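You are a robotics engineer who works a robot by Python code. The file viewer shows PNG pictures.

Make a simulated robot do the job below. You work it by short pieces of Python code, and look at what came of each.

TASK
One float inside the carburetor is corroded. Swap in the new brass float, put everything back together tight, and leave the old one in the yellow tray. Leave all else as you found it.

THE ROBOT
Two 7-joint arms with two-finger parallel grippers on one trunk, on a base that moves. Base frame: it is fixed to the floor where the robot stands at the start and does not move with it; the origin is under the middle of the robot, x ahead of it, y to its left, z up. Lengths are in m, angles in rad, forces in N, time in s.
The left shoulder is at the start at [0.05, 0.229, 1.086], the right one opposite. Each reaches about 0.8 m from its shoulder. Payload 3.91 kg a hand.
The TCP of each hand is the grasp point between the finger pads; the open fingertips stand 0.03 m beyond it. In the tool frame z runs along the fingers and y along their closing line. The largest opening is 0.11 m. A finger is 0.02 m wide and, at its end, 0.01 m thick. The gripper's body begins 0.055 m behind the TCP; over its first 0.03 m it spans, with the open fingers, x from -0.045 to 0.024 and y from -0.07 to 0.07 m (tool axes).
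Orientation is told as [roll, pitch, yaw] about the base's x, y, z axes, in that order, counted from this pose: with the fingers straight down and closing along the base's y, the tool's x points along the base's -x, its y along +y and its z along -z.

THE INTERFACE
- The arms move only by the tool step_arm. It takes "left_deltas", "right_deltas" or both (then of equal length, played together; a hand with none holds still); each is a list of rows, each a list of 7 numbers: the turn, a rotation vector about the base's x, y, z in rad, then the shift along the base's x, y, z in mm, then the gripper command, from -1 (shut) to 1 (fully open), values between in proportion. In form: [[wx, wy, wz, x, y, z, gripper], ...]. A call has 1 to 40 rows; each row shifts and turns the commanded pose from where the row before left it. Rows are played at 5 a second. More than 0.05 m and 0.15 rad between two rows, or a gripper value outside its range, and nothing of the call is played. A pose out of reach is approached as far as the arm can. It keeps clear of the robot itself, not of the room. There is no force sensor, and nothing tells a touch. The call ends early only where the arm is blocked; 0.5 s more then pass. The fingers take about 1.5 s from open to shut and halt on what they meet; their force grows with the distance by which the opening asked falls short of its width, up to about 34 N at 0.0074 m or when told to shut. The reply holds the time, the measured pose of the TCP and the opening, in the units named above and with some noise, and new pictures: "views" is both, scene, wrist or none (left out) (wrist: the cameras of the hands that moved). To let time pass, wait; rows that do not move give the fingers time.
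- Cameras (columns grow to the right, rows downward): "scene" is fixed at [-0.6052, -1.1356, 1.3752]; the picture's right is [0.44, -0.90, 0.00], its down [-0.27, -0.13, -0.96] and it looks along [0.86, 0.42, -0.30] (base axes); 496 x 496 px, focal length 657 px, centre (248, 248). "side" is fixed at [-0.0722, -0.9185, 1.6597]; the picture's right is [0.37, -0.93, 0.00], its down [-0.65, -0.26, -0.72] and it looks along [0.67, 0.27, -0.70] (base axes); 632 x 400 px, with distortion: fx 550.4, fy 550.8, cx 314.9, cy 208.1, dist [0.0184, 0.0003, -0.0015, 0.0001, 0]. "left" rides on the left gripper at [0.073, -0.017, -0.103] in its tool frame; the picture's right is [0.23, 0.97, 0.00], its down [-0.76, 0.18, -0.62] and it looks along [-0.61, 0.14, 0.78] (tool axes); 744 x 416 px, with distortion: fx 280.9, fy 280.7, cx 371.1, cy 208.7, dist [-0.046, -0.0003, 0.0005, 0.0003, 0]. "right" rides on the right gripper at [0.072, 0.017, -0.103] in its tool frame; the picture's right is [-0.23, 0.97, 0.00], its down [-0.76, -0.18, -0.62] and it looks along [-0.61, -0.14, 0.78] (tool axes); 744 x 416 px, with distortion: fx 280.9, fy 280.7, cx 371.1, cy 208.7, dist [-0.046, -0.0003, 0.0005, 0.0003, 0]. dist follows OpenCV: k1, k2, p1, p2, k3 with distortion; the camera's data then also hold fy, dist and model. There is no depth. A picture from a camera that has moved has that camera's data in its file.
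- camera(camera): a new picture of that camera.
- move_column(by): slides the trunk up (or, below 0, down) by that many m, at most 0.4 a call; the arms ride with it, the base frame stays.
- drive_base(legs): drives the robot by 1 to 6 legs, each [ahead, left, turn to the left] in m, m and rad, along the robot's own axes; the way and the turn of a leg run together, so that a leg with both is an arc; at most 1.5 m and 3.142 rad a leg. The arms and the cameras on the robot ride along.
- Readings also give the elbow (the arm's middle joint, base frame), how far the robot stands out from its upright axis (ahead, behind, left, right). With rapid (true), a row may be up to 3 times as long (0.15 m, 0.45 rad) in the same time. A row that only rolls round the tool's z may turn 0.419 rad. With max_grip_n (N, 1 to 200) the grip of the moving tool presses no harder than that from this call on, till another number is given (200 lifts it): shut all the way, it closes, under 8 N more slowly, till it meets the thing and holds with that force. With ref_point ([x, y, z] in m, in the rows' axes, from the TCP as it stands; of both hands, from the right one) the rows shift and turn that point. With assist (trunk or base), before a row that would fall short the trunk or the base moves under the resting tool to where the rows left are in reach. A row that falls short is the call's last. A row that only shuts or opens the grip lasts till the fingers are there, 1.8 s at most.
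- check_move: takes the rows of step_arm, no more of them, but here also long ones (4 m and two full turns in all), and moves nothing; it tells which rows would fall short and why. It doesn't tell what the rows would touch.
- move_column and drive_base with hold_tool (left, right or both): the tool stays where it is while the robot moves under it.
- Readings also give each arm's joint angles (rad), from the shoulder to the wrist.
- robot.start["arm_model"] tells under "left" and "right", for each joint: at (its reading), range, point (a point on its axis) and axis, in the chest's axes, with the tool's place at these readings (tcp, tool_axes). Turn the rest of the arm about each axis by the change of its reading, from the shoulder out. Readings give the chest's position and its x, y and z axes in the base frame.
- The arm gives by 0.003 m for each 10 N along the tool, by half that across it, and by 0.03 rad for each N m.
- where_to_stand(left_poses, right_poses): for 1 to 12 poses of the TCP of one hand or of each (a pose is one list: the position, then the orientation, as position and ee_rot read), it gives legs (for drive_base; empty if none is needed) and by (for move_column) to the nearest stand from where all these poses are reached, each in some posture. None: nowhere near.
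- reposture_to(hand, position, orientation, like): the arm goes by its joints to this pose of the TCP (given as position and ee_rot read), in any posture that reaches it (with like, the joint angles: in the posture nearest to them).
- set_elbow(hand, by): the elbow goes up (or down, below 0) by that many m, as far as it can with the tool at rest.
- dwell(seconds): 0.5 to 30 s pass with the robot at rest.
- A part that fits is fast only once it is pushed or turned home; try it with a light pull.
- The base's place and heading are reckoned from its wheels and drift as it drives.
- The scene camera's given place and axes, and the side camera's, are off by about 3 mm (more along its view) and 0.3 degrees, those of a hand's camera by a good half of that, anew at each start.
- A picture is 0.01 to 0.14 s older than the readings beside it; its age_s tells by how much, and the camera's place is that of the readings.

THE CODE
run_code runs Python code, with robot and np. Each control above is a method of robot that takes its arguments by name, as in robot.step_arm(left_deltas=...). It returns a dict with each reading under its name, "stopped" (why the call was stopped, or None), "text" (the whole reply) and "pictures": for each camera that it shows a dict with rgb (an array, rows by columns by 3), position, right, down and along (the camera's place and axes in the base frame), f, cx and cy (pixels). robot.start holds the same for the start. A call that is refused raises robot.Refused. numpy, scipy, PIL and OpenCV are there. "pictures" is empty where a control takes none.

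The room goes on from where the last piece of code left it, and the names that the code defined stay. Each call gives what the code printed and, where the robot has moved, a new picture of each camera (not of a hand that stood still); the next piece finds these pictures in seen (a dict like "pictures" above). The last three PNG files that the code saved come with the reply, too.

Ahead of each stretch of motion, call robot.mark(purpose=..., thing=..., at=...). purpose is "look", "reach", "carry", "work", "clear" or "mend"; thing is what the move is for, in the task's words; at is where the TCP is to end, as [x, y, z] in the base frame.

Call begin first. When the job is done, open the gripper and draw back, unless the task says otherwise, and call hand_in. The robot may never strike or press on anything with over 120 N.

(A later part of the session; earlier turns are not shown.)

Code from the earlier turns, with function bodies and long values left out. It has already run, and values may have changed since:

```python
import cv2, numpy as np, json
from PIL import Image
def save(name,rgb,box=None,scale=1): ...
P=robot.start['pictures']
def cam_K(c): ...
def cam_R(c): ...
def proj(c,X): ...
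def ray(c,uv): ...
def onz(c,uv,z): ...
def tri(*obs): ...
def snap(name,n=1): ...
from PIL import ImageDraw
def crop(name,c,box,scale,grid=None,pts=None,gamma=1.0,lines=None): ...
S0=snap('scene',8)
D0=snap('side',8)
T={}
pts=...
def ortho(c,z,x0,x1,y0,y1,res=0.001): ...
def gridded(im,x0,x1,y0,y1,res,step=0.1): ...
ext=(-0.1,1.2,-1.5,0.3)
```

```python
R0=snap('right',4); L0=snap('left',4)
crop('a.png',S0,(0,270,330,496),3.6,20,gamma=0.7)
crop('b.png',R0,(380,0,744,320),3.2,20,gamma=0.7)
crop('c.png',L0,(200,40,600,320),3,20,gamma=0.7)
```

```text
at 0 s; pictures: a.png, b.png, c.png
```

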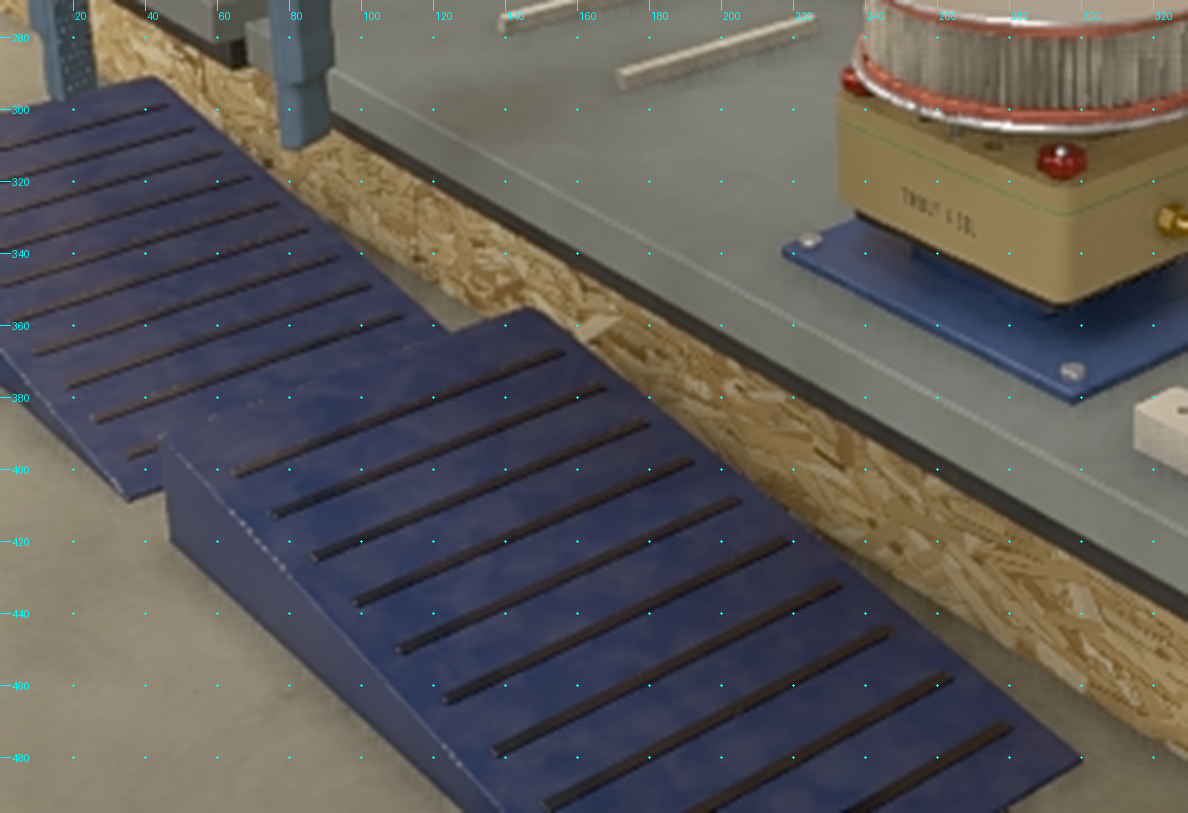

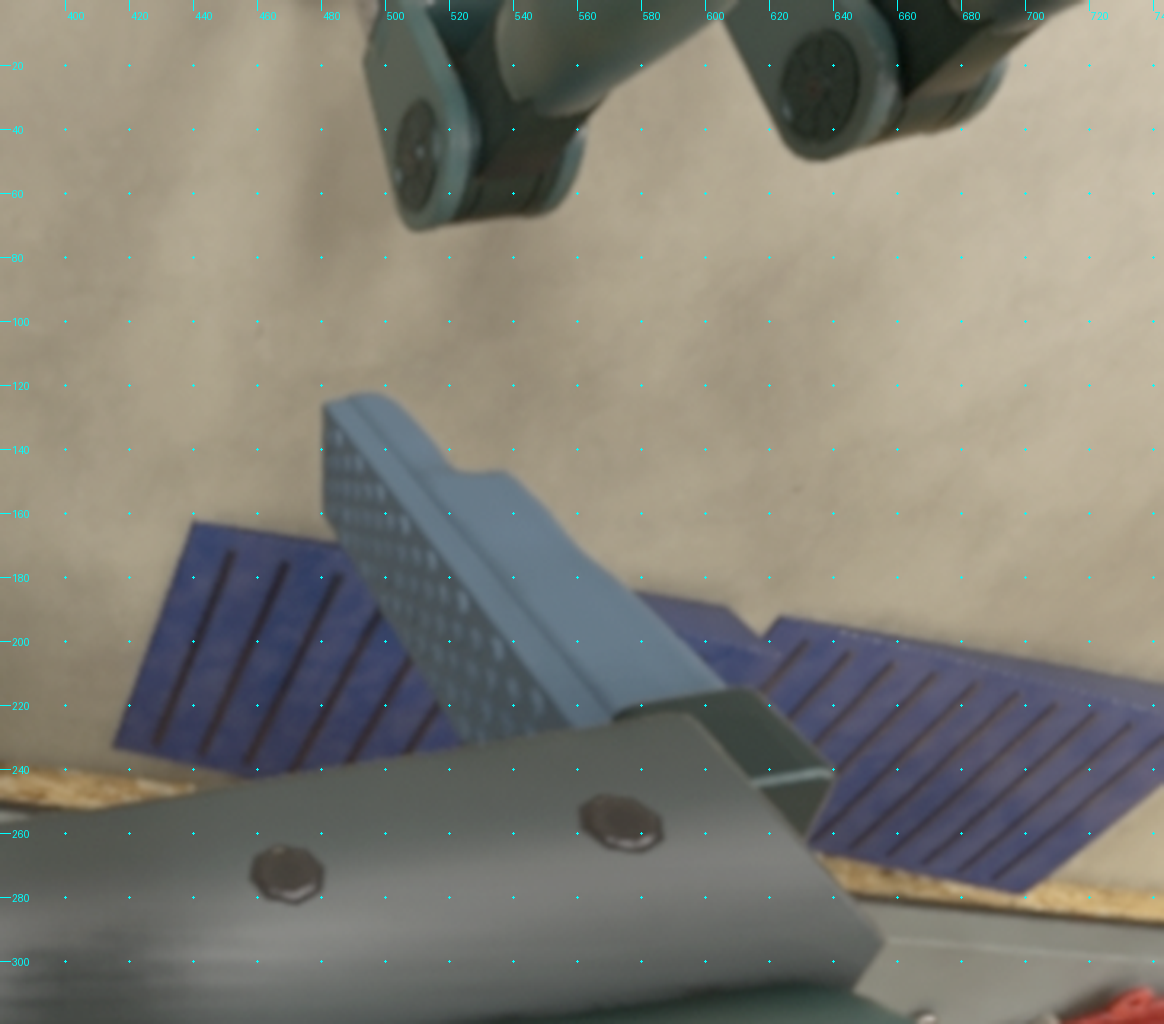

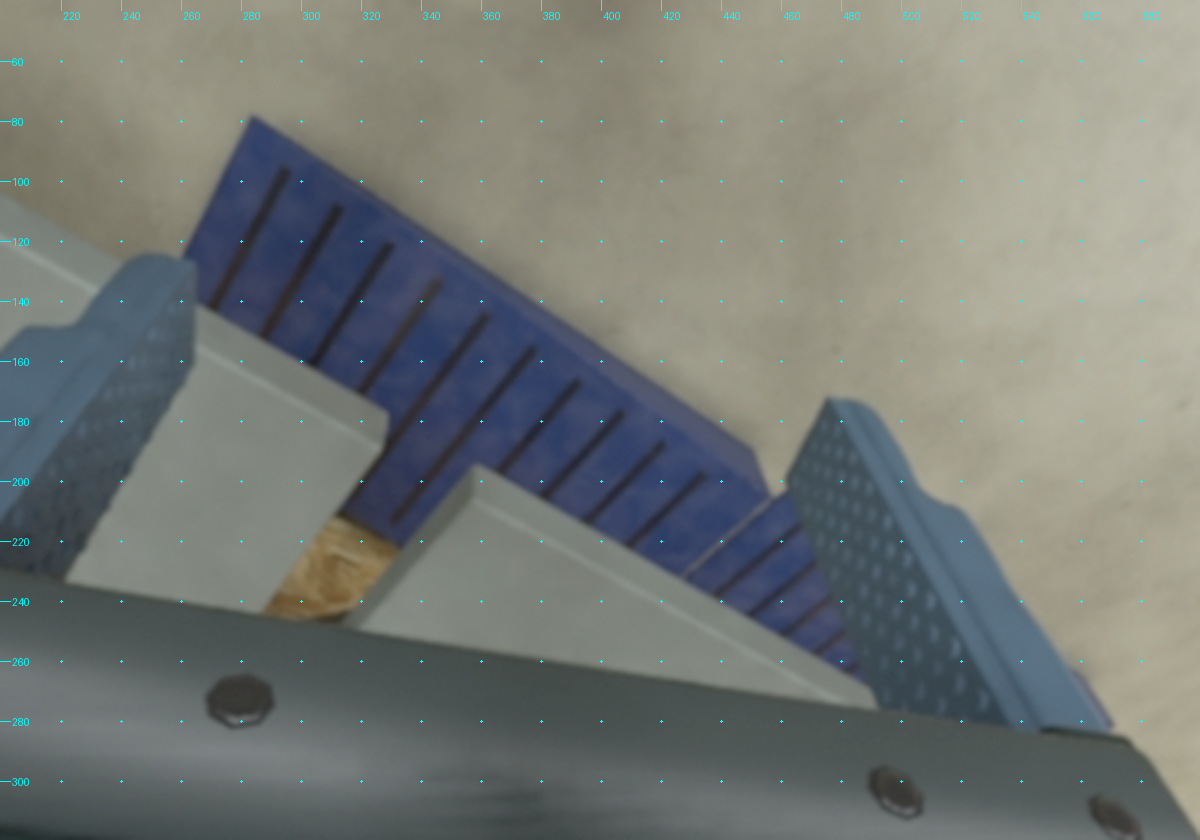

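```python
d=T['boltR']-T['boltF']; e=T['boltL']-T['boltF']
print(np.degrees(np.arctan2(d[1],d[0])),np.degrees(np.arctan2(e[1],e[0]))-90,np.linalg.norm(d),np.linalg.norm(e),(T['boltR']+T['boltL'])/2)
TH=np.radians(-22.3); C0=np.array([0.440,-0.703,0])
def Rz(a): return np.array([[np.cos(a),-np.sin(a),0],[np.sin(a),np.cos(a),0],[0,0,1.]])
def toB(X): return (np.array(X)-C0)@Rz(TH)
def fromB(U): return np.array(U,float)@Rz(TH).T+C0
for k,v in T.items(): print(k,toB(v).round(4))
print('ramps',[toB(onz(c,uv,0)).round(3) for c,uv in [(R0,(440,162)),(R0,(415,233)),(L0,(284,78)),(S0,(47,420)),(S0,(300,481))]])
print('robot',toB([0,0,0]))
print('edge',[toB(onz(c,uv,0.83)).round(3) for c,uv in [(S0,(92,301)),(S0,(330,433)),(D0,(65,190)),(D0,(268,395))]])
print('tray',[toB(onz(D0,uv,0.855)).round(3) for uv in [(275,125),(310,105),(344,125),(309,146)]])
print('float',[toB(onz(D0,uv,0.85)).round(3) for uv in [(234,155),(244,158),(259,141),(249,138)]])
print('sheet',[toB(onz(D0,uv,0.832)).round(3) for uv in [(329,183),(490,284)]], toB(tri((S0,(354.5,164.3)),(D0,(381,56.5)))[0]))
print('block',[toB(onz(S0,uv,0.857)).round(3) for uv in [(314.5,383),(327,377),(404,414.5),(393,422)]])
print('C2',[toB(onz(D0,uv,0.842)).round(3) for uv in [(583,393),(623.5,332)]], 'C1f',toB(onz(D0,(549,287.5),0.842)))
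print('B2n',toB(onz(S0,(414,403.5),0.842)),'D1n',toB(onz(S0,(465,428.5),0.842)))
print('D',[toB(onz(R0,uv,0.842)).round(3) for uv in [(118,278),(64,269),(97,312)]])
print('knees',[ray(R0,uv) for uv in [(510,70),(635,48)]])
```

```text
-22.31200842112913 -22.32215893016935 0.15292016452649856 0.19476870562453338 [ 0.44090198 -0.70273941  0.84204306]
boltL [-0.0757  0.098   0.8415]
boltF [-0.0758 -0.0968  0.8416]
boltR [ 0.0772 -0.0968  0.8426]
stud [-1.3000e-03 -9.0000e-04  1.0345e+00]
nutF [-0.0628 -0.0734  0.9429]
barb [-5.000e-04 -1.105e-01  8.951e-01]
wingL [-0.0018  0.0153  1.0394]
wingR [-0.0024 -0.0194  1.0399]
plateL [-0.0853  0.1095  0.8335]
plateF [-0.0847 -0.1063  0.8346]
plateR [ 0.0871 -0.1086  0.8386]
A1n [-0.0082  0.5032  0.8435]
A1f [0.1458 0.502  0.8451]
A2n [-0.0077  0.3651  0.8435]
A2f [0.1439 0.3615 0.8463]
B1n [-0.0125 -0.1777  0.84  ]
B1f [ 0.1312 -0.1797  0.8427]
B2f [ 0.1315 -0.288   0.8425]
C1n [ 0.2044 -0.2682  0.8462]
ramps [array([0.072, 0.452, 0.   ]), array([0.53 , 0.454, 0.   ]), array([0.075, 0.458, 0.   ]), array([0.08 , 1.372, 0.   ]), array([0.543, 0.473, 0.   ])]
robot [-0.67384996  0.48346172  0.        ]
edge [array([-0.164,  0.454,  0.83 ]), array([-0.156, -0.245,  0.83 ]), array([-0.123,  0.641,  0.83 ]), array([-0.139, -0.045,  0.83 ])]
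tray [array([0.348, 0.459, 0.855]), array([0.472, 0.458, 0.855]), array([0.467, 0.335, 0.855]), array([0.347, 0.339, 0.855])]
float [array([0.205, 0.446, 0.85 ]), array([0.214, 0.42 , 0.85 ]), array([0.281, 0.444, 0.85 ]), array([0.272, 0.47 , 0.85 ])]
sheet [array([0.302, 0.232, 0.832]), array([ 0.303, -0.182,  0.832])] [0.43624255 0.21942044 1.09770615]
block [array([-0.101, -0.16 ,  0.857]), array([-0.071, -0.16 ,  0.857]), array([-0.071, -0.311,  0.857]), array([-0.099, -0.313,  0.857])]
C2 [array([ 0.206, -0.404,  0.842]), array([ 0.362, -0.404,  0.842])] C1f [ 0.36276688 -0.26725523  0.842     ]
B2n [-0.01166081 -0.2885108   0.842     ] D1n [-0.01462786 -0.37863835  0.842     ]
D [array([-0.03 , -0.359,  0.842]), array([-0.036, -0.458,  0.842]), array([ 0.109, -0.462,  0.842])]
knees [(array([-0.0161, -0.4775,  1.1486]), array([ 0.27318631,  0.35869251, -0.89258553])), (array([-0.0161, -0.4775,  1.1486]), array([ 0.2382155 ,  0.61167923, -0.75438843]))]
at 0 s; pictures: none, as the robot has not moved
```

```python
from scipy.spatial.transform import Rotation as Rot
from scipy.optimize import least_squares
AM=robot.start['arm_model']
RD=np.array([[-1,0,0],[0,1,0],[0,0,-1.]])
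def eul2R(e): return Rot.from_euler('xyz',e).as_matrix()@RD
def R2eul(R): return Rot.from_matrix(R@RD.T).as_euler('xyz')
def fk(h,q):
    m=AM[h]; R=np.eye(3); t=np.zeros(3); pts=[]
    for i in range(7):
        p=np.array(m['point'][i]); a=np.array(m['axis'][i]); a=a/np.linalg.norm(a)
        pts.append(R@p+t)
        Ri=Rot.from_rotvec(a*(q[i]-m['at'][i])).as_matrix()
        t=R@(p-Ri@p)+t; R=R@Ri
    return R@np.array(m['tcp'])+t, R@np.array(m['tool_axes']).T, np.array(pts)
def ik(h,p,R,q0,w=0.002):
    m=AM[h]; lo,hi=np.array(m['range']).T
    def f(q):
        pp,RR,_=fk(h,q); return np.r_[(pp-p),0.2*Rot.from_matrix(RR@R.T).as_rotvec(),w*(q-q0)[:6]]
    s=least_squares(f,np.clip(q0,lo+.021,hi-.021),bounds=(lo+.02,hi-.02)); return s.x,np.linalg.norm(s.fun[:6])
for h in ('left','right'):
    m=AM[h]; q=np.array(m['at']); 
    for e in (0.035,0.3,0.5,2.51):
        q[3]=e; _,_,pp=fk(h,q); print(h,e,np.linalg.norm(pp[5]-pp[1]).round(3))
def pose(u,v,z,yaw=0,pitch=0):
    return list(fromB([u,v,z]))+list(R2eul(Rz(TH+yaw)@Rot.from_rotvec([0,-pitch,0]).as_matrix()@RD))
LP=[pose(0,0,1.06),pose(0,0,1.15),pose(0.063,0.073,0.96),pose(-0.063,0.073,0.96),pose(0.07,0.433,0.89),pose(0.243,0.445,0.885),pose(0,-0.06,0.94),pose(0.39,0.40,0.89,0,0.5)]
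RP=[pose(0,0,1.12),pose(0.063,-0.073,0.96),pose(-0.063,-0.073,0.96),pose(0.06,-0.233,0.88),pose(0.06,-0.43,0.88)]
r=robot.where_to_stand(left_poses=LP,right_poses=RP); print(r['text'])
crop('a.png',S0,(0,85,130,325),5,10,gamma=0.6)
```

```text
left 0.035 0.611
left 0.3 0.609
left 0.5 0.601
left 2.51 0.228
right 0.035 0.611
right 0.3 0.609
right 0.5 0.601
right 2.51 0.228
legs: [[0.225, -0.45, 0.0], [0.0, 0.0, -0.524]]
by: -0.1
at 0 s; pictures: scene, side, a.png
```

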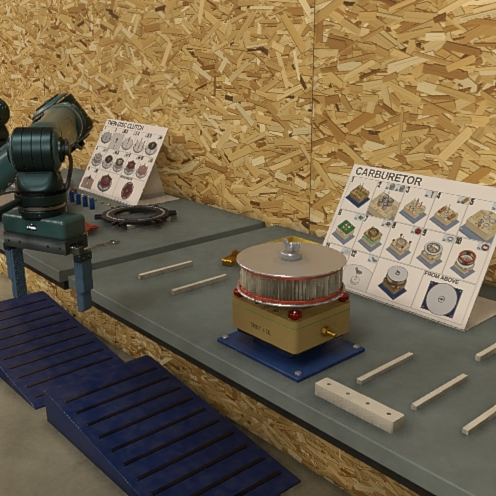

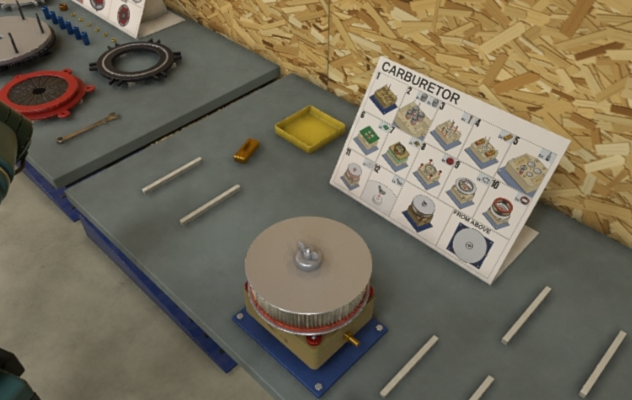

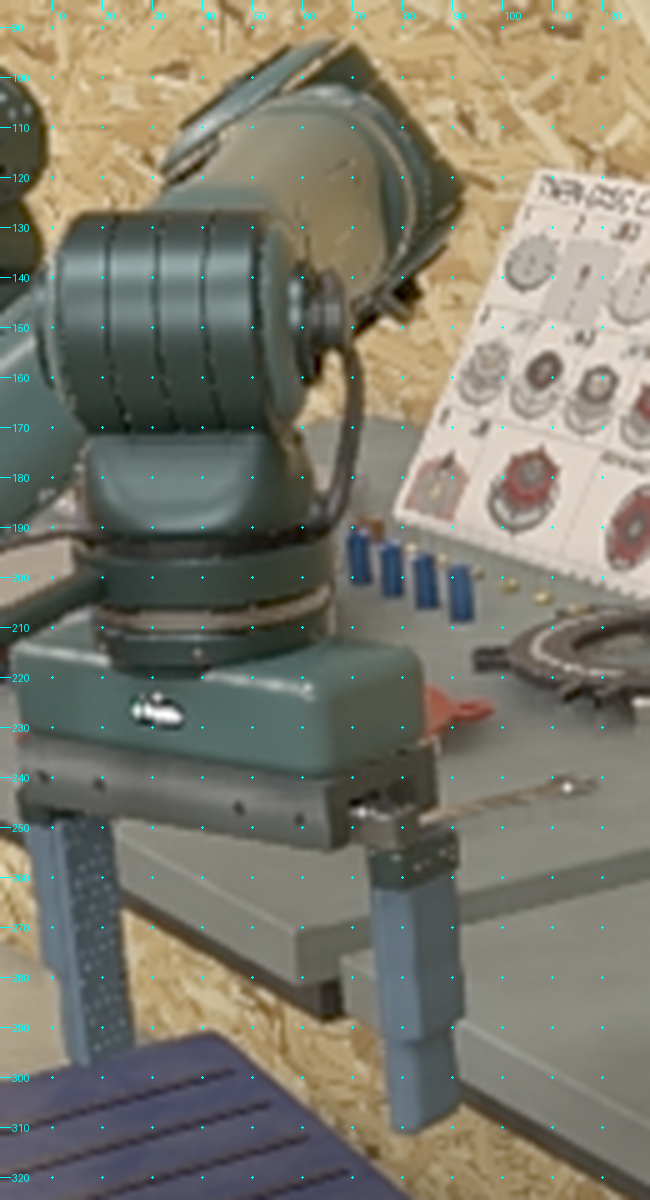

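```python
goal=fromB([-0.35,0.11,0])[:2]; hd=np.radians(-32)
x0,y0,h0=robot.start['robot x, y, heading']
th=hd-h0; dd=(Rz(-h0)@np.r_[goal-[x0,y0],0])[:2]
V=np.array([[np.sin(th),-(1-np.cos(th))],[1-np.cos(th),np.sin(th)]])/th
leg=np.linalg.solve(V,dd); print(goal,leg,th)
end=np.r_[goal,0]+Rz(hd)@np.array([0.415,-0.028,1.153])
robot.mark(purpose='reach',thing='wing nut of the carburetor',at=[float(x) for x in end])
r=robot.move_column(by=0.11); print(r['text'])
if r['left_position'][2]>1.13:
    r=robot.drive_base(legs=[[float(leg[0]),float(leg[1]),float(th)]]); print(r['text'])
```

```text
[ 0.15791678 -0.46841728] [ 0.28377121 -0.41220947] -0.5555053606381855
clock: 1.9
left_position: [0.416, -0.0281, 1.1518]
left_ee_rot: [0.001, 0.0, 0.003]
left_width: 0.1101
left_joint angles: [2.023, 0.164, -1.662, 1.518, -1.126, 1.583, -1.803]
left_elbow: [0.3305, 0.2588, 1.3297]
right_position: [0.0562, -0.4933, 1.1562]
right_ee_rot: [-0.001, -0.001, 0.0]
right_width: 0.1101
right_joint angles: [2.082, 0.251, 1.073, 2.232, 0.97, 1.524, 0.546]
right_elbow: [0.304, -0.3241, 1.3487]
trunk travel left (down, up): [-0.416, 0.087]
robot x, y, heading: [0.0015, 0.0002, -0.003]
stands out: [0.461, 0.295, 0.316, 0.563]
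chest position: [0.0003, 0.0006, 1.1949]
chest axes: [[1.0, 0.0, -0.0002], [0.0, 1.0, 0.0], [0.0002, 0.0, 1.0]]
clock: 5.9
left_position: [0.4952, -0.7052, 1.1523]
left_ee_rot: [0.0, 0.001, -0.55]
left_width: 0.1101
left_joint angles: [2.025, 0.164, -1.66, 1.517, -1.124, 1.585, -1.805]
left_elbow: [0.571, -0.4169, 1.327]
right_position: [-0.0579, -0.9138, 1.1567]
right_ee_rot: [0.002, 0.001, -0.552]
right_width: 0.1101
right_joint angles: [2.084, 0.251, 1.072, 2.231, 0.969, 1.524, 0.546]
right_elbow: [0.2424, -0.8962, 1.3512]
trunk travel left (down, up): [-0.416, 0.087]
robot x, y, heading: [0.1565, -0.4609, -0.548]
stands out: [0.462, 0.295, 0.315, 0.564]
chest position: [0.1547, -0.4641, 1.1966]
chest axes: [[0.8514, -0.5245, -0.0006], [0.5245, 0.8514, 0.0005], [0.0002, -0.0008, 1.0]]
at 6 s; pictures: scene, right, left, side
```

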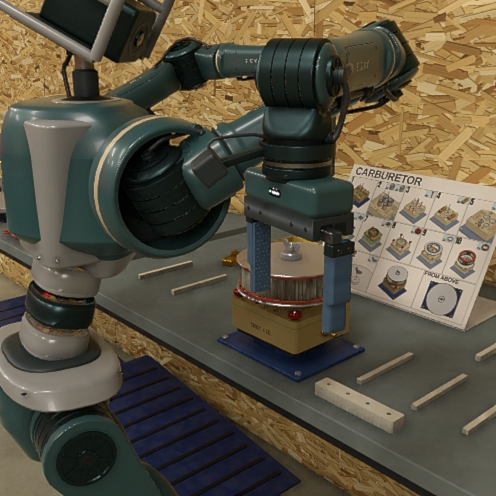

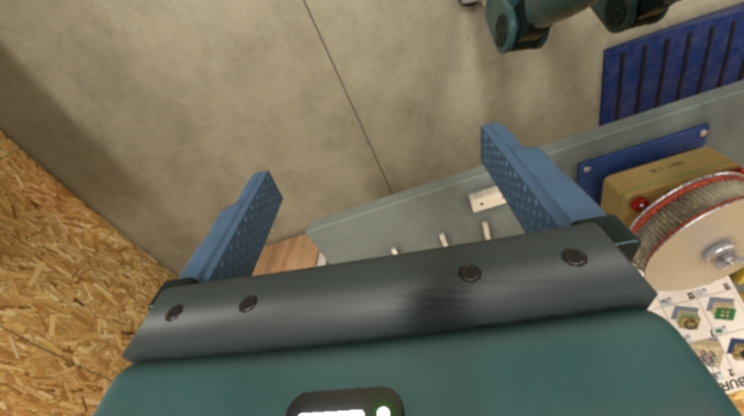

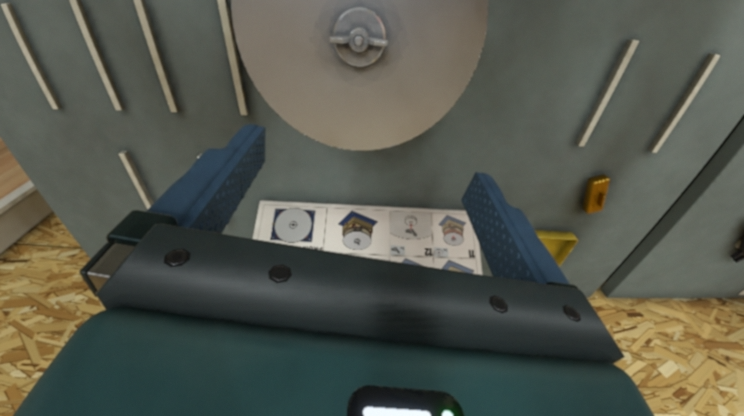

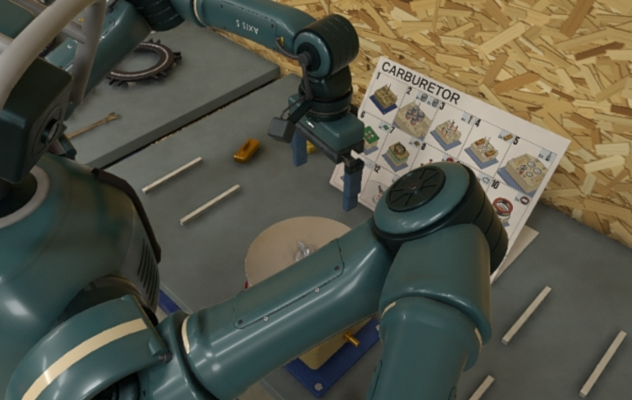

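```python
def snap(name,n=3):
    ims=[];ps=[];Rs=[];tp=[];te=[]
    for i in range(n):
        r=robot.camera(camera=name); c=r['pictures'][name]; ims.append(c['rgb'].astype(np.float32))
        ps.append(c['position']); Rs.append(cam_R(c))
        if name in('left','right') and name+'_position' in r:
            tp.append(r[name+'_position']); te.append(eul2R(r[name+'_ee_rot']))
    c=dict(c); c['rgb']=np.clip(np.mean(ims,0)+.5,0,255).astype(np.uint8); c['name']=name
    c['position']=np.mean(ps,0); R=Rot.from_matrix(np.array(Rs)).mean().as_matrix(); c['right'],c['down'],c['along']=R
    c['spread']=np.std(ps,0)
    if tp: c['tcp']=np.mean(tp,0); c['tR']=Rot.from_matrix(np.array(te)).mean().as_matrix(); c['tsp']=np.std(tp,0)
    return c
r=robot.camera(camera='left'); print(r.keys()); print(r['text'])
L1=snap('left',6); R1=snap('right',6)
print({k:v for k,v in L1.items() if k!='rgb'})
crop('a.png',L1,(220,0,500,160),4.2,10)
crop('b.png',R1,(560,100,744,310),5.5,10)
crop('c.png',L1,(560,20,744,280),4.2,10)
```

```text
dict_keys(['stopped', 'text', 'taken', 'pictures'])
taken
{'position': array([ 0.4233, -0.6816,  1.2549]), 'right': array([ 3.14408549e-01,  9.49287745e-01, -2.04044769e-04]), 'down': array([ 0.74260408, -0.24582004,  0.62298611]), 'along': array([ 0.59134292, -0.19602368, -0.78223288]), 'f': 280.9, 'cx': 371.1, 'cy': 208.7, 'fy': 280.7, 'dist': array([-0.046 , -0.0003,  0.0005,  0.0003,  0.    ]), 'model': 'radial', 'age_s': 0.03, 'name': 'left', 'spread': array([5.55111512e-17, 0.00000000e+00, 0.00000000e+00])}
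at 6 s; pictures: a.png, b.png, c.png
```

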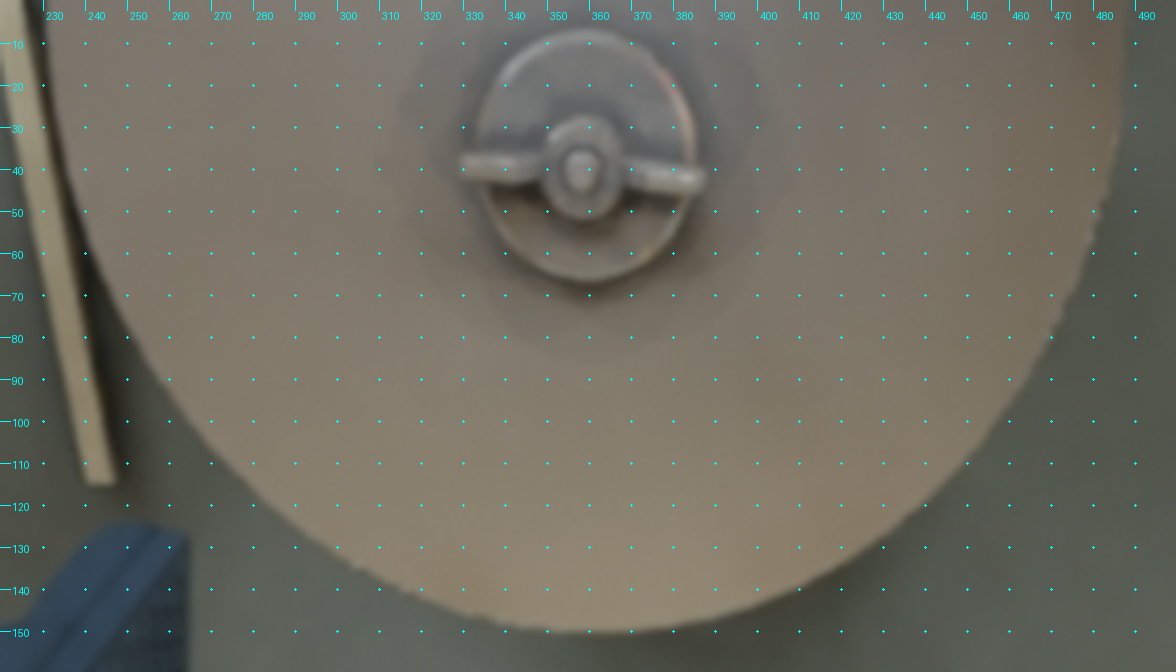

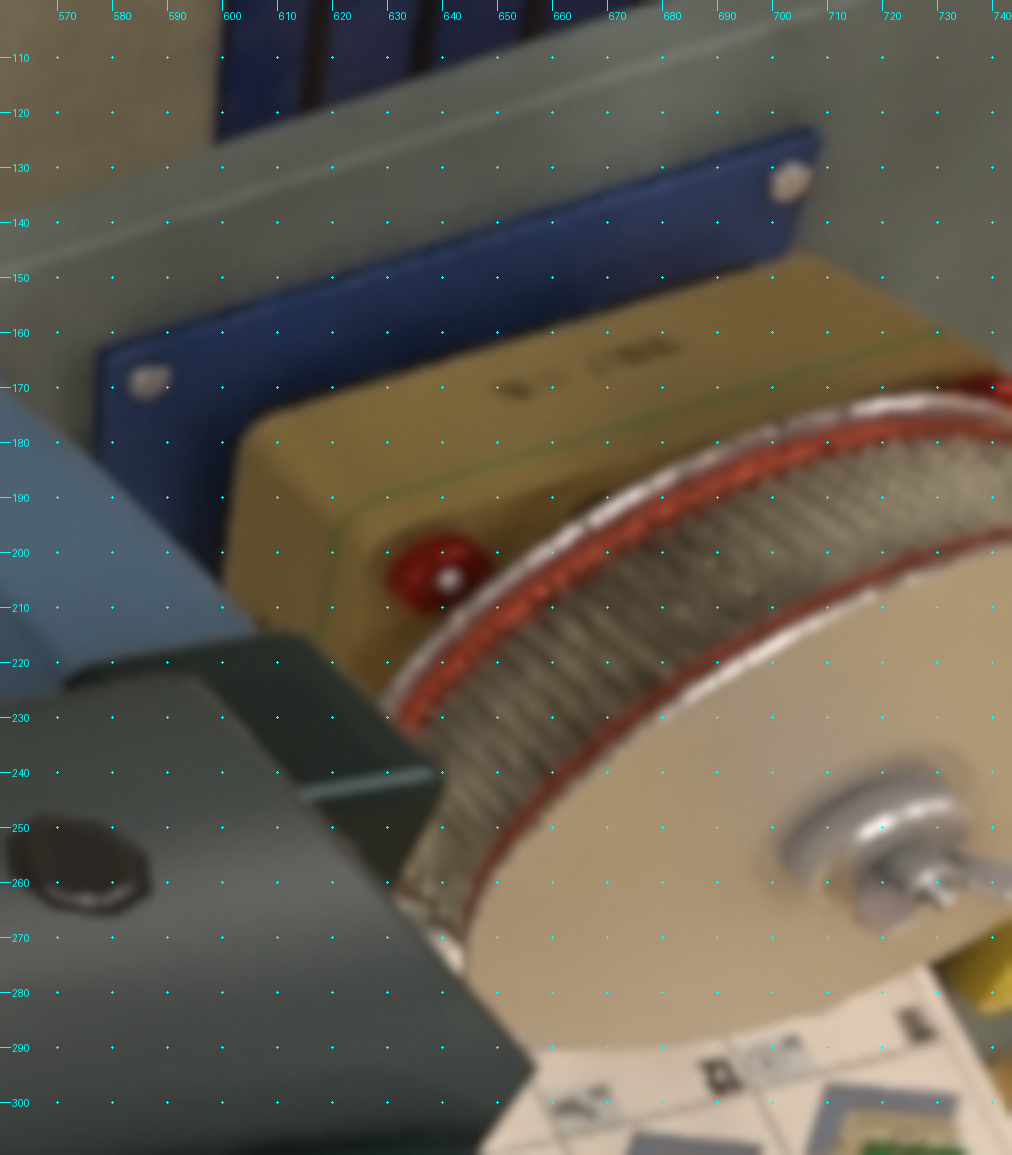

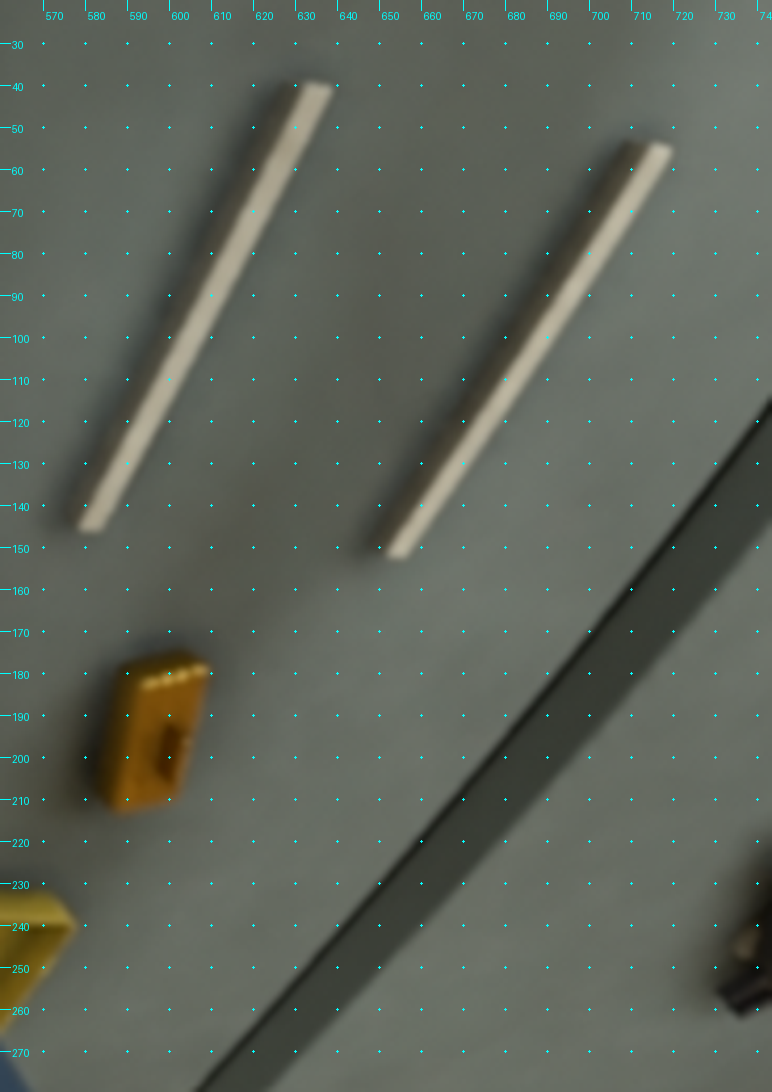

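```python
crop('a.png',L1,(0,0,260,220),4.5,10)
crop('b.png',R1,(290,160,530,280),5,10)
D1=snap('side',4); S1=snap('scene',4)
crop('c.png',D1,(250,100,390,230),8,10,gamma=0.7)
```

```text
at 6 s; pictures: a.png, b.png, c.png
```

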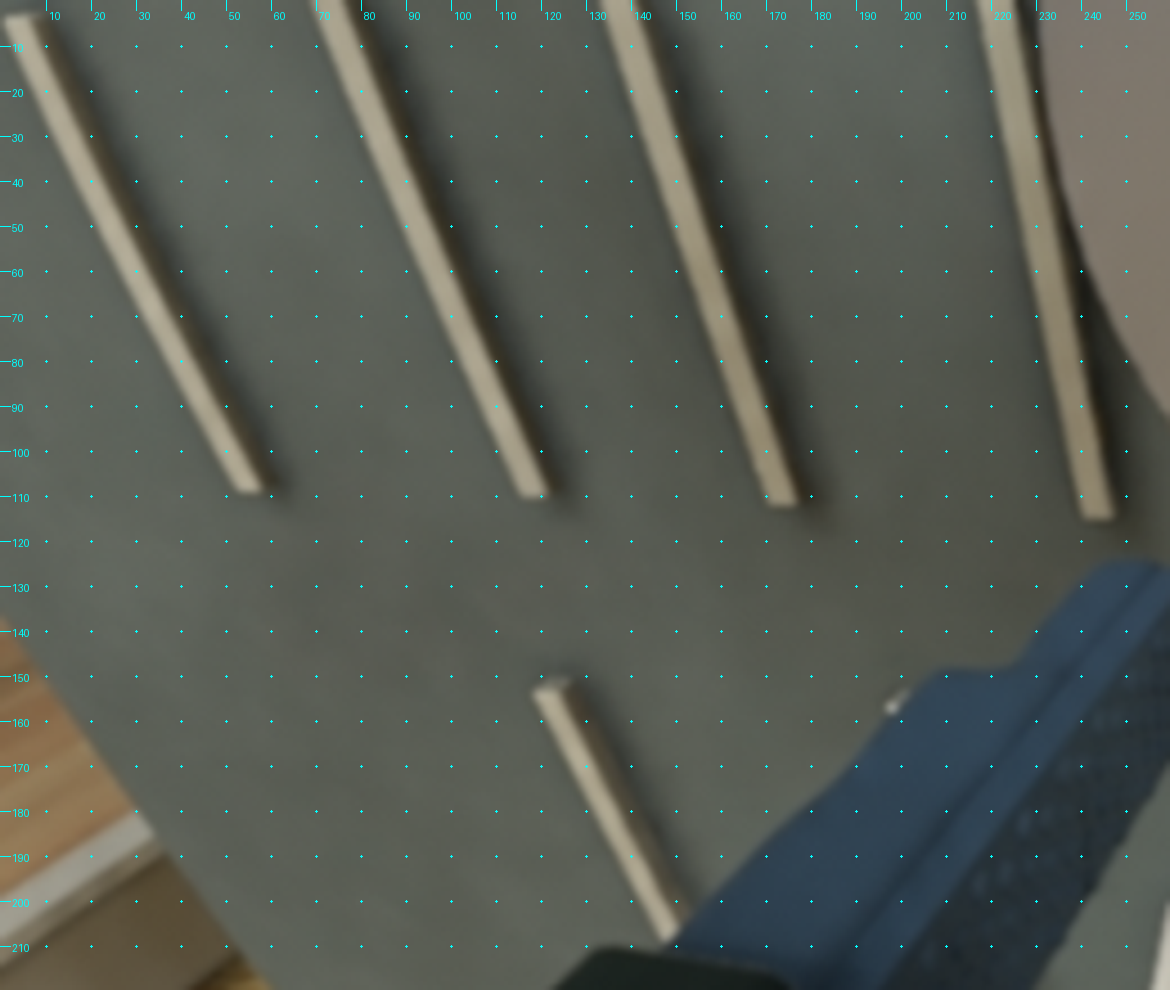

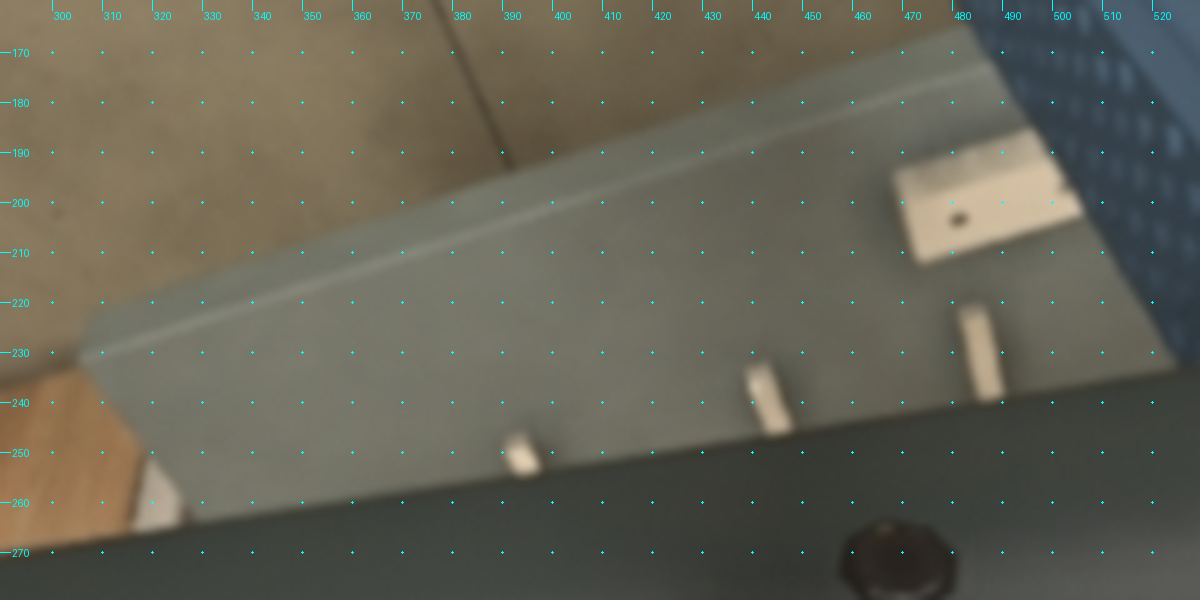

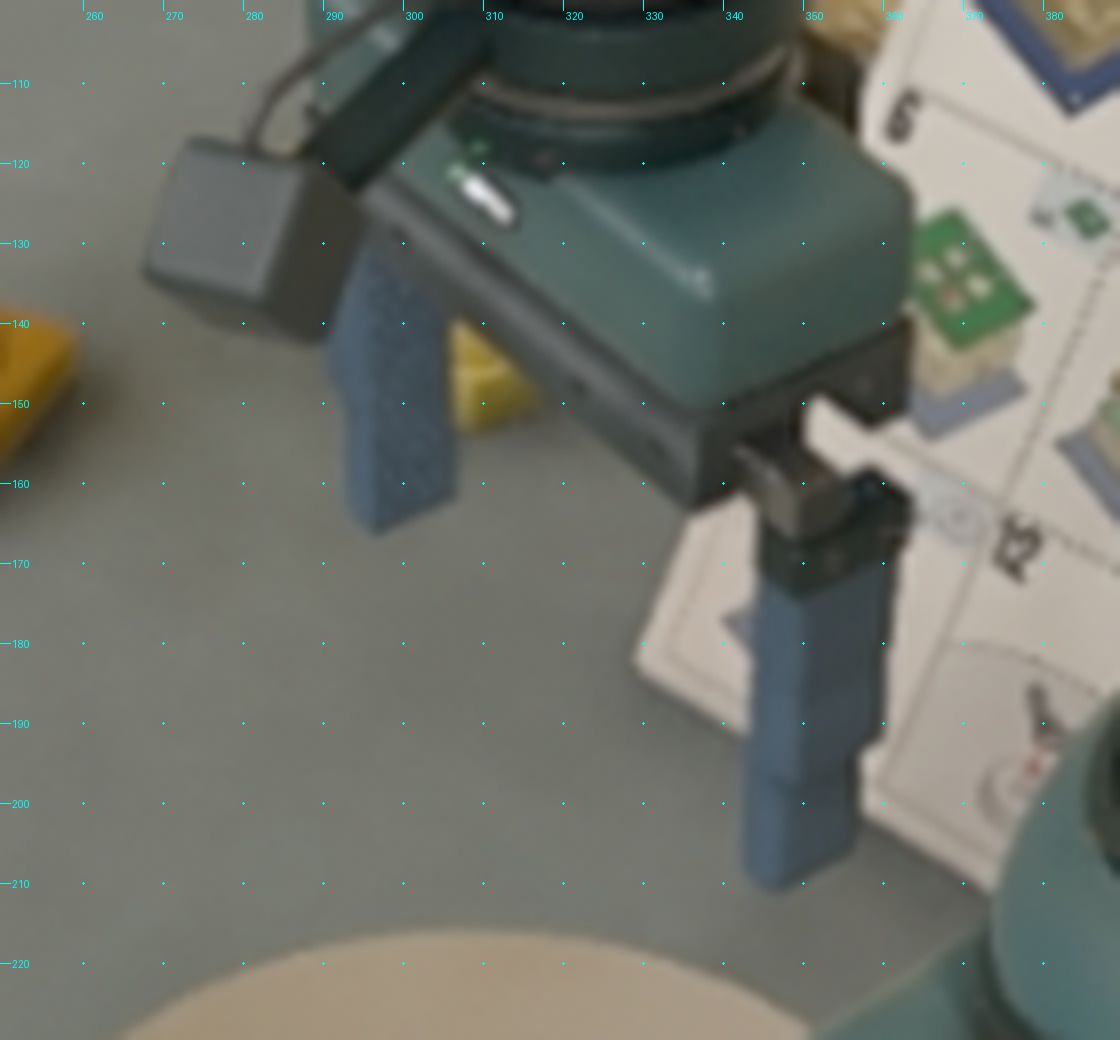

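```python
VIEWS={'S0':dict(S0,name='scene'),'D0':dict(D0,name='side'),'L1':L1,'R1':R1}
OBS=[]
def ob(view,sig=0.5,**kw):
    for k,uv in kw.items():
        OBS[:]=[o for o in OBS if not(o[0]==view and o[1]==k)]; OBS.append((view,k,np.array(uv,float),sig))
ob('S0',boltL=(224.3,336.2),boltF=(297.4,372.6),boltR=(355.5,346),stud=(290.3,243.5),nutF=(294.2,311.5),A1n=(139.5,274.3),A1f=(190.5,260.5),A2n=(172.5,289.5),A2f=(225,274),B1n=(358.5,378.8),B1f=(411,352.3),B2f=(465,373.8),C1n=(477.3,355),B2n=(414,403.8),D1n=(465,428.5),hole4=(388.3,413.3))
ob('D0',boltL=(239.5,315.4),boltF=(318.2,386.2),boltR=(379,327.2),stud=(307.5,249.5),nutF=(313.2,337.2),A1n=(143,189.5),A1f=(200,157.5),A2n=(181,220.5),A2f=(238,185.3),B1n=(382.5,393),B1f=(436,336.5),B2f=(491.5,376.8),C1n=(504.5,340),C2n=(583,392.5))
ob('L1',stud=(358,40.3),A2n=(635.5,40),A2f=(581,146),A1n=(717.3,54.3),A1f=(654,152),B1f=(243.7,115),B2f=(173.5,112),C2n=(121,153.5),D2n=(3.2,3.5))
ob('R1',sig=0.7,boltL=(703.5,132.8),boltF=(586.8,169),nutF=(641.5,205),stud=(730,260.5),hole4=(481.4,203.4),B2n=(484,223.5),D1n=(441,235.3),D2n=(393,249.3))
def corr(c,dt,dr):
    R=cam_R(c); c2=dict(c); c2['position']=np.array(c['position'])+R.T@dt
    c2['right'],c2['down'],c2['along']=Rot.from_rotvec(dr).as_matrix().T@R; return c2
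def drift(c,g):
    c2=dict(c); Q=Rz(g[2]); c2['position']=Q@(np.array(c['position'])-C0)+C0+[g[0],g[1],0]
    c2['right'],c2['down'],c2['along']=cam_R(c)@Q.T; return c2
CN=['scene','side','left','right']
CAL={n:np.zeros(6) for n in CN}; CAL['g']=np.zeros(3)
def cal(c,CALx=None):
    K=CALx or CAL; n=c['name']; c2=corr(c,K[n][:3],K[n][3:])
    return drift(c2,K['g']) if n in('scene','side') else c2
EXTRA=[]
def BA(verbose=True):
    names=sorted({o[1] for o in OBS}); 
    X0=[]
    for k in names:
        oo=[(cal(VIEWS[o[0]]),o[2]) for o in OBS if o[1]==k]
        X0.append(PT[k] if k in PT else tri(*oo)[0])
    wv=[v for v in VIEWS if VIEWS[v]['name'] in('left','right') and any(o[0]==v for o in OBS)]
    x0=np.r_[np.concatenate([CAL[n] for n in CN]),CAL['g'],np.zeros(6*len(wv)),np.ravel(X0)]
    def unpack(x):
        K={n:x[6*i:6*i+6] for i,n in enumerate(CN)}; K['g']=x[24:27]
        W={v:x[27+6*i:33+6*i] for i,v in enumerate(wv)}
        Pn=dict(zip(names,x[27+6*len(wv):].reshape(-1,3))); return K,W,Pn
    def f(x,ret=False):
        K,W,Pn=unpack(x); res=[]; det=[]
        for v in VIEWS:
            oo=[o for o in OBS if o[0]==v]
            if not oo: continue
            c=cal(VIEWS[v],K)
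            if v in W: c=corr(c,W[v][:3],W[v][3:])
            e=np.atleast_2d(proj(c,[Pn[o[1]] for o in oo]))-np.array([o[2] for o in oo])
            res.append((e/np.array([o[3] for o in oo])[:,None]).ravel()); det.append((v,{o[1]:tuple(np.round(ee,1).tolist()) for o,ee in zip(oo,e)}))
        for n in CN:
            s=1 if n in('scene','side') else .55
            res.append(K[n]/(s*np.array([.002,.002,.004,.0035,.0035,.0035])))
        res.append(K['g']/[.01,.01,.02])
        for v in W: res.append(W[v]/np.array([.0004]*3+[.0012]*3))
        for g in EXTRA: res.append(np.ravel(g(K,Pn)))
        return det if ret else np.concatenate(res)
    s=least_squares(f,x0,x_scale=0.001,loss='soft_l1',f_scale=2)
    K,W,Pn=unpack(s.x); CAL.update({k:v.copy() for k,v in K.items()}); PT.update({k:v.copy() for k,v in Pn.items()})
    cov=np.linalg.pinv(s.jac.T@s.jac); sd=np.sqrt(np.diag(cov)); _,_,SD=unpack(sd)
    if verbose:
        for d in f(s.x,True): print(d)
        for k in CAL: print(k,(CAL[k]*1000).round(1))
        for k in names: print(k,PT[k].round(4),toB(PT[k]).round(4),(SD[k]*1000).round(1))
PT={}
EXTRA.append(lambda K,Pn:(lambda z:(z-z.mean())/0.0005)(np.array([Pn[k][2] for k in Pn if k[0] in 'ABCD' and len(k)==3])))
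BA()
```

```text
('S0', {'boltL': (0.2, -0.3), 'boltF': (0.1, -0.2), 'boltR': (0.2, -0.0), 'stud': (0.2, 0.3), 'nutF': (-0.3, -0.3), 'A1n': (-0.6, 0.1), 'A1f': (0.4, -0.0), 'A2n': (-0.3, 0.2), 'A2f': (0.3, 0.1), 'B1n': (0.2, -0.5), 'B1f': (-0.2, -0.3), 'B2f': (-0.2, -0.2), 'C1n': (0.1, 0.6), 'B2n': (-0.0, 0.3), 'D1n': (-0.0, 0.2), 'hole4': (-0.0, 0.0)})
('D0', {'boltL': (-0.0, -0.1), 'boltF': (-0.0, -0.1), 'boltR': (-0.2, 0.0), 'stud': (0.1, 0.3), 'nutF': (0.0, -0.2), 'A1n': (0.1, 0.3), 'A1f': (-0.0, -0.0), 'A2n': (-0.3, 0.5), 'A2f': (0.2, -0.4), 'B1n': (-0.1, 0.2), 'B1f': (0.0, -0.4), 'B2f': (0.1, -0.2), 'C1n': (-0.1, -0.3), 'C2n': (0.2, 0.5)})
('L1', {'stud': (0.1, -0.1), 'A2n': (-0.1, 0.4), 'A2f': (0.1, -0.4), 'A1n': (-0.1, 0.3), 'A1f': (0.1, -0.1), 'B1f': (-0.4, -0.1), 'B2f': (-0.3, -0.1), 'C2n': (0.7, -0.1), 'D2n': (-0.2, 0.0)})
('R1', {'boltL': (-0.3, -0.8), 'boltF': (-0.4, -0.5), 'nutF': (-0.7, -0.2), 'stud': (0.4, 0.7), 'hole4': (-0.0, 0.1), 'B2n': (0.3, 0.4), 'D1n': (0.2, 0.3), 'D2n': (0.7, 0.1)})
scene [-0.1  0.7  0.6 -4.4  0.6  3. ]
side [ 0.  -0.5 -1.7  0.7  0.7 -3.8]
left [ 0.1 -0.1 -0.7  0.6 -1.6  0.9]
right [ 0.   0.2  0.7 -0.8  0.3 -1.3]
g [-0.9  1.   5.7]
A1f [ 0.7777 -0.2813  0.8312] [0.1525 0.5183 0.8312] [3.4 3.2 2.6]
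A1n [ 0.6294 -0.2234  0.8314] [-0.0067  0.5156  0.8314] [2.7 3.3 2.6]
A2f [ 0.7252 -0.4116  0.8312] [0.1533 0.3778 0.8312] [3.1 2.5 2.6]
A2n [ 0.5773 -0.3533  0.8315] [-0.0057  0.3756  0.8315] [2.4 2.5 2.6]
B1f [ 0.5045 -0.9174  0.8309] [ 0.141  -0.1739  0.8309] [2.  1.5 2.6]
B1n [ 0.3667 -0.862   0.8311] [-0.0075 -0.1749  0.8311] [1.9 1.5 2.6]
B2f [ 0.4631 -1.0195  0.831 ] [ 0.1415 -0.2841  0.831 ] [2.  1.7 2.5]
B2n [ 0.325  -0.9647  0.8313] [-0.0071 -0.2858  0.8313] [2.3 1.6 2.6]
C1n [ 0.542  -1.0287  0.8314] [ 0.2179 -0.2627  0.8314] [2.5 1.8 2.6]
C2n [ 0.4896 -1.1596  0.8316] [ 0.2191 -0.4036  0.8316] [2.2 2.3 2.6]
D1n [ 0.2896 -1.0476  0.8313] [-0.0084 -0.3759  0.8313] [2.2 1.8 2.6]
D2n [ 0.2502 -1.1473  0.8311] [-0.007  -0.4831  0.8311] [1.8 2.3 2.6]
boltF [ 0.3386 -0.7621  0.832 ] [-0.0714 -0.0931  0.832 ] [2.1 1.4 2.8]
boltL [ 0.4124 -0.5795  0.8317] [-0.0724  0.1038  0.8317] [2.5 1.9 3. ]
boltR [ 0.484  -0.8194  0.8308] [ 0.0849 -0.091   0.8308] [2.7 1.5 3. ]
hole4 [ 0.2654 -0.9393  0.8408] [-0.0718 -0.2849  0.8408] [3.3 1.6 3.4]
nutF [ 0.3599 -0.7445  0.9341] [-0.0584 -0.0688  0.9341] [2.2 1.4 2.4]
stud [ 0.4468 -0.6995  1.0244] [0.005  0.0058 1.0244] [1.6 1.1 1.9]
at 6 s; pictures: none, as the robot has not moved
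```

```python
cS,cD=cal(VIEWS['S0']),cal(VIEWS['D0'])
ax=PT['stud'].copy()
def circ(cx,cy,z,r,n=60):
    a=np.linspace(0,2*np.pi,n); return np.c_[cx+r*np.cos(a),cy+r*np.sin(a),np.full(n,z)]
for k,a,b,l in [('wingL',(284,239),(299.5,242),(386,42.5)),('wingR',(298,243),(315,254),(331,38.5))]:
    X,e=tri((cS,a),(cD,b),(cal(L1),l)); print(k,X.round(4),e); T[k]=X
wl,wr=onz(cal(L1),(386,42.5),1.027),onz(cal(L1),(331,38.5),1.027); print(np.linalg.norm(wl-wr),np.degrees(np.arctan2(*(wl-wr)[1::-1])),(wl+wr)/2)
# lid rim from left view
rim=np.array([onz(cal(L1),uv,1.0) for uv in [(231,10),(240,58),(270,108),(310,139),(360,150),(420,135),(460,97),(480,55),(488,10)]])
def fitc(p):
    A=np.c_[2*p[:,0],2*p[:,1],np.ones(len(p))]; s=np.linalg.lstsq(A,(p[:,:2]**2).sum(1),rcond=None)[0]; return s[0],s[1],np.sqrt(s[2]+s[0]**2+s[1]**2)
print(fitc(rim))
model=[(0.999,0.095),(0.999,0.018),(1.010,0.018),(1.010,0.007),(1.020,0.007),(0.953,0.095)]
crop('a.png',cS,(230,230,355,320),9,10,lines=[proj(cS,circ(*ax[:2],z,r)) for z,r in model])
crop('b.png',cD,(238,208,378,345),8,10,lines=[proj(cD,circ(*ax[:2],z,r)) for z,r in model])
crop('c.png',cal(L1),(320,0,400,80),10,10,lines=[proj(cal(L1),circ(*ax[:2],z,r)) for z,r in model])
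```

```text
wingL [ 0.4542 -0.6823  1.0287] [array([-0.6,  0.3]), array([-0.2, -0.5]), array([-1.9,  0.9])]
wingR [ 0.439  -0.7163  1.0304] [array([-0.5, -0. ]), array([ 0.8, -0.1]), array([ 0.3, -0.5])]
0.039204579580959915 67.70721440013968 [ 0.44689351 -0.69901285  1.027     ]
(np.float64(0.44764772904827455), np.float64(-0.6998405186639675), np.float64(0.09986480277316805))
at 6 s; pictures: a.png, b.png, c.png
```

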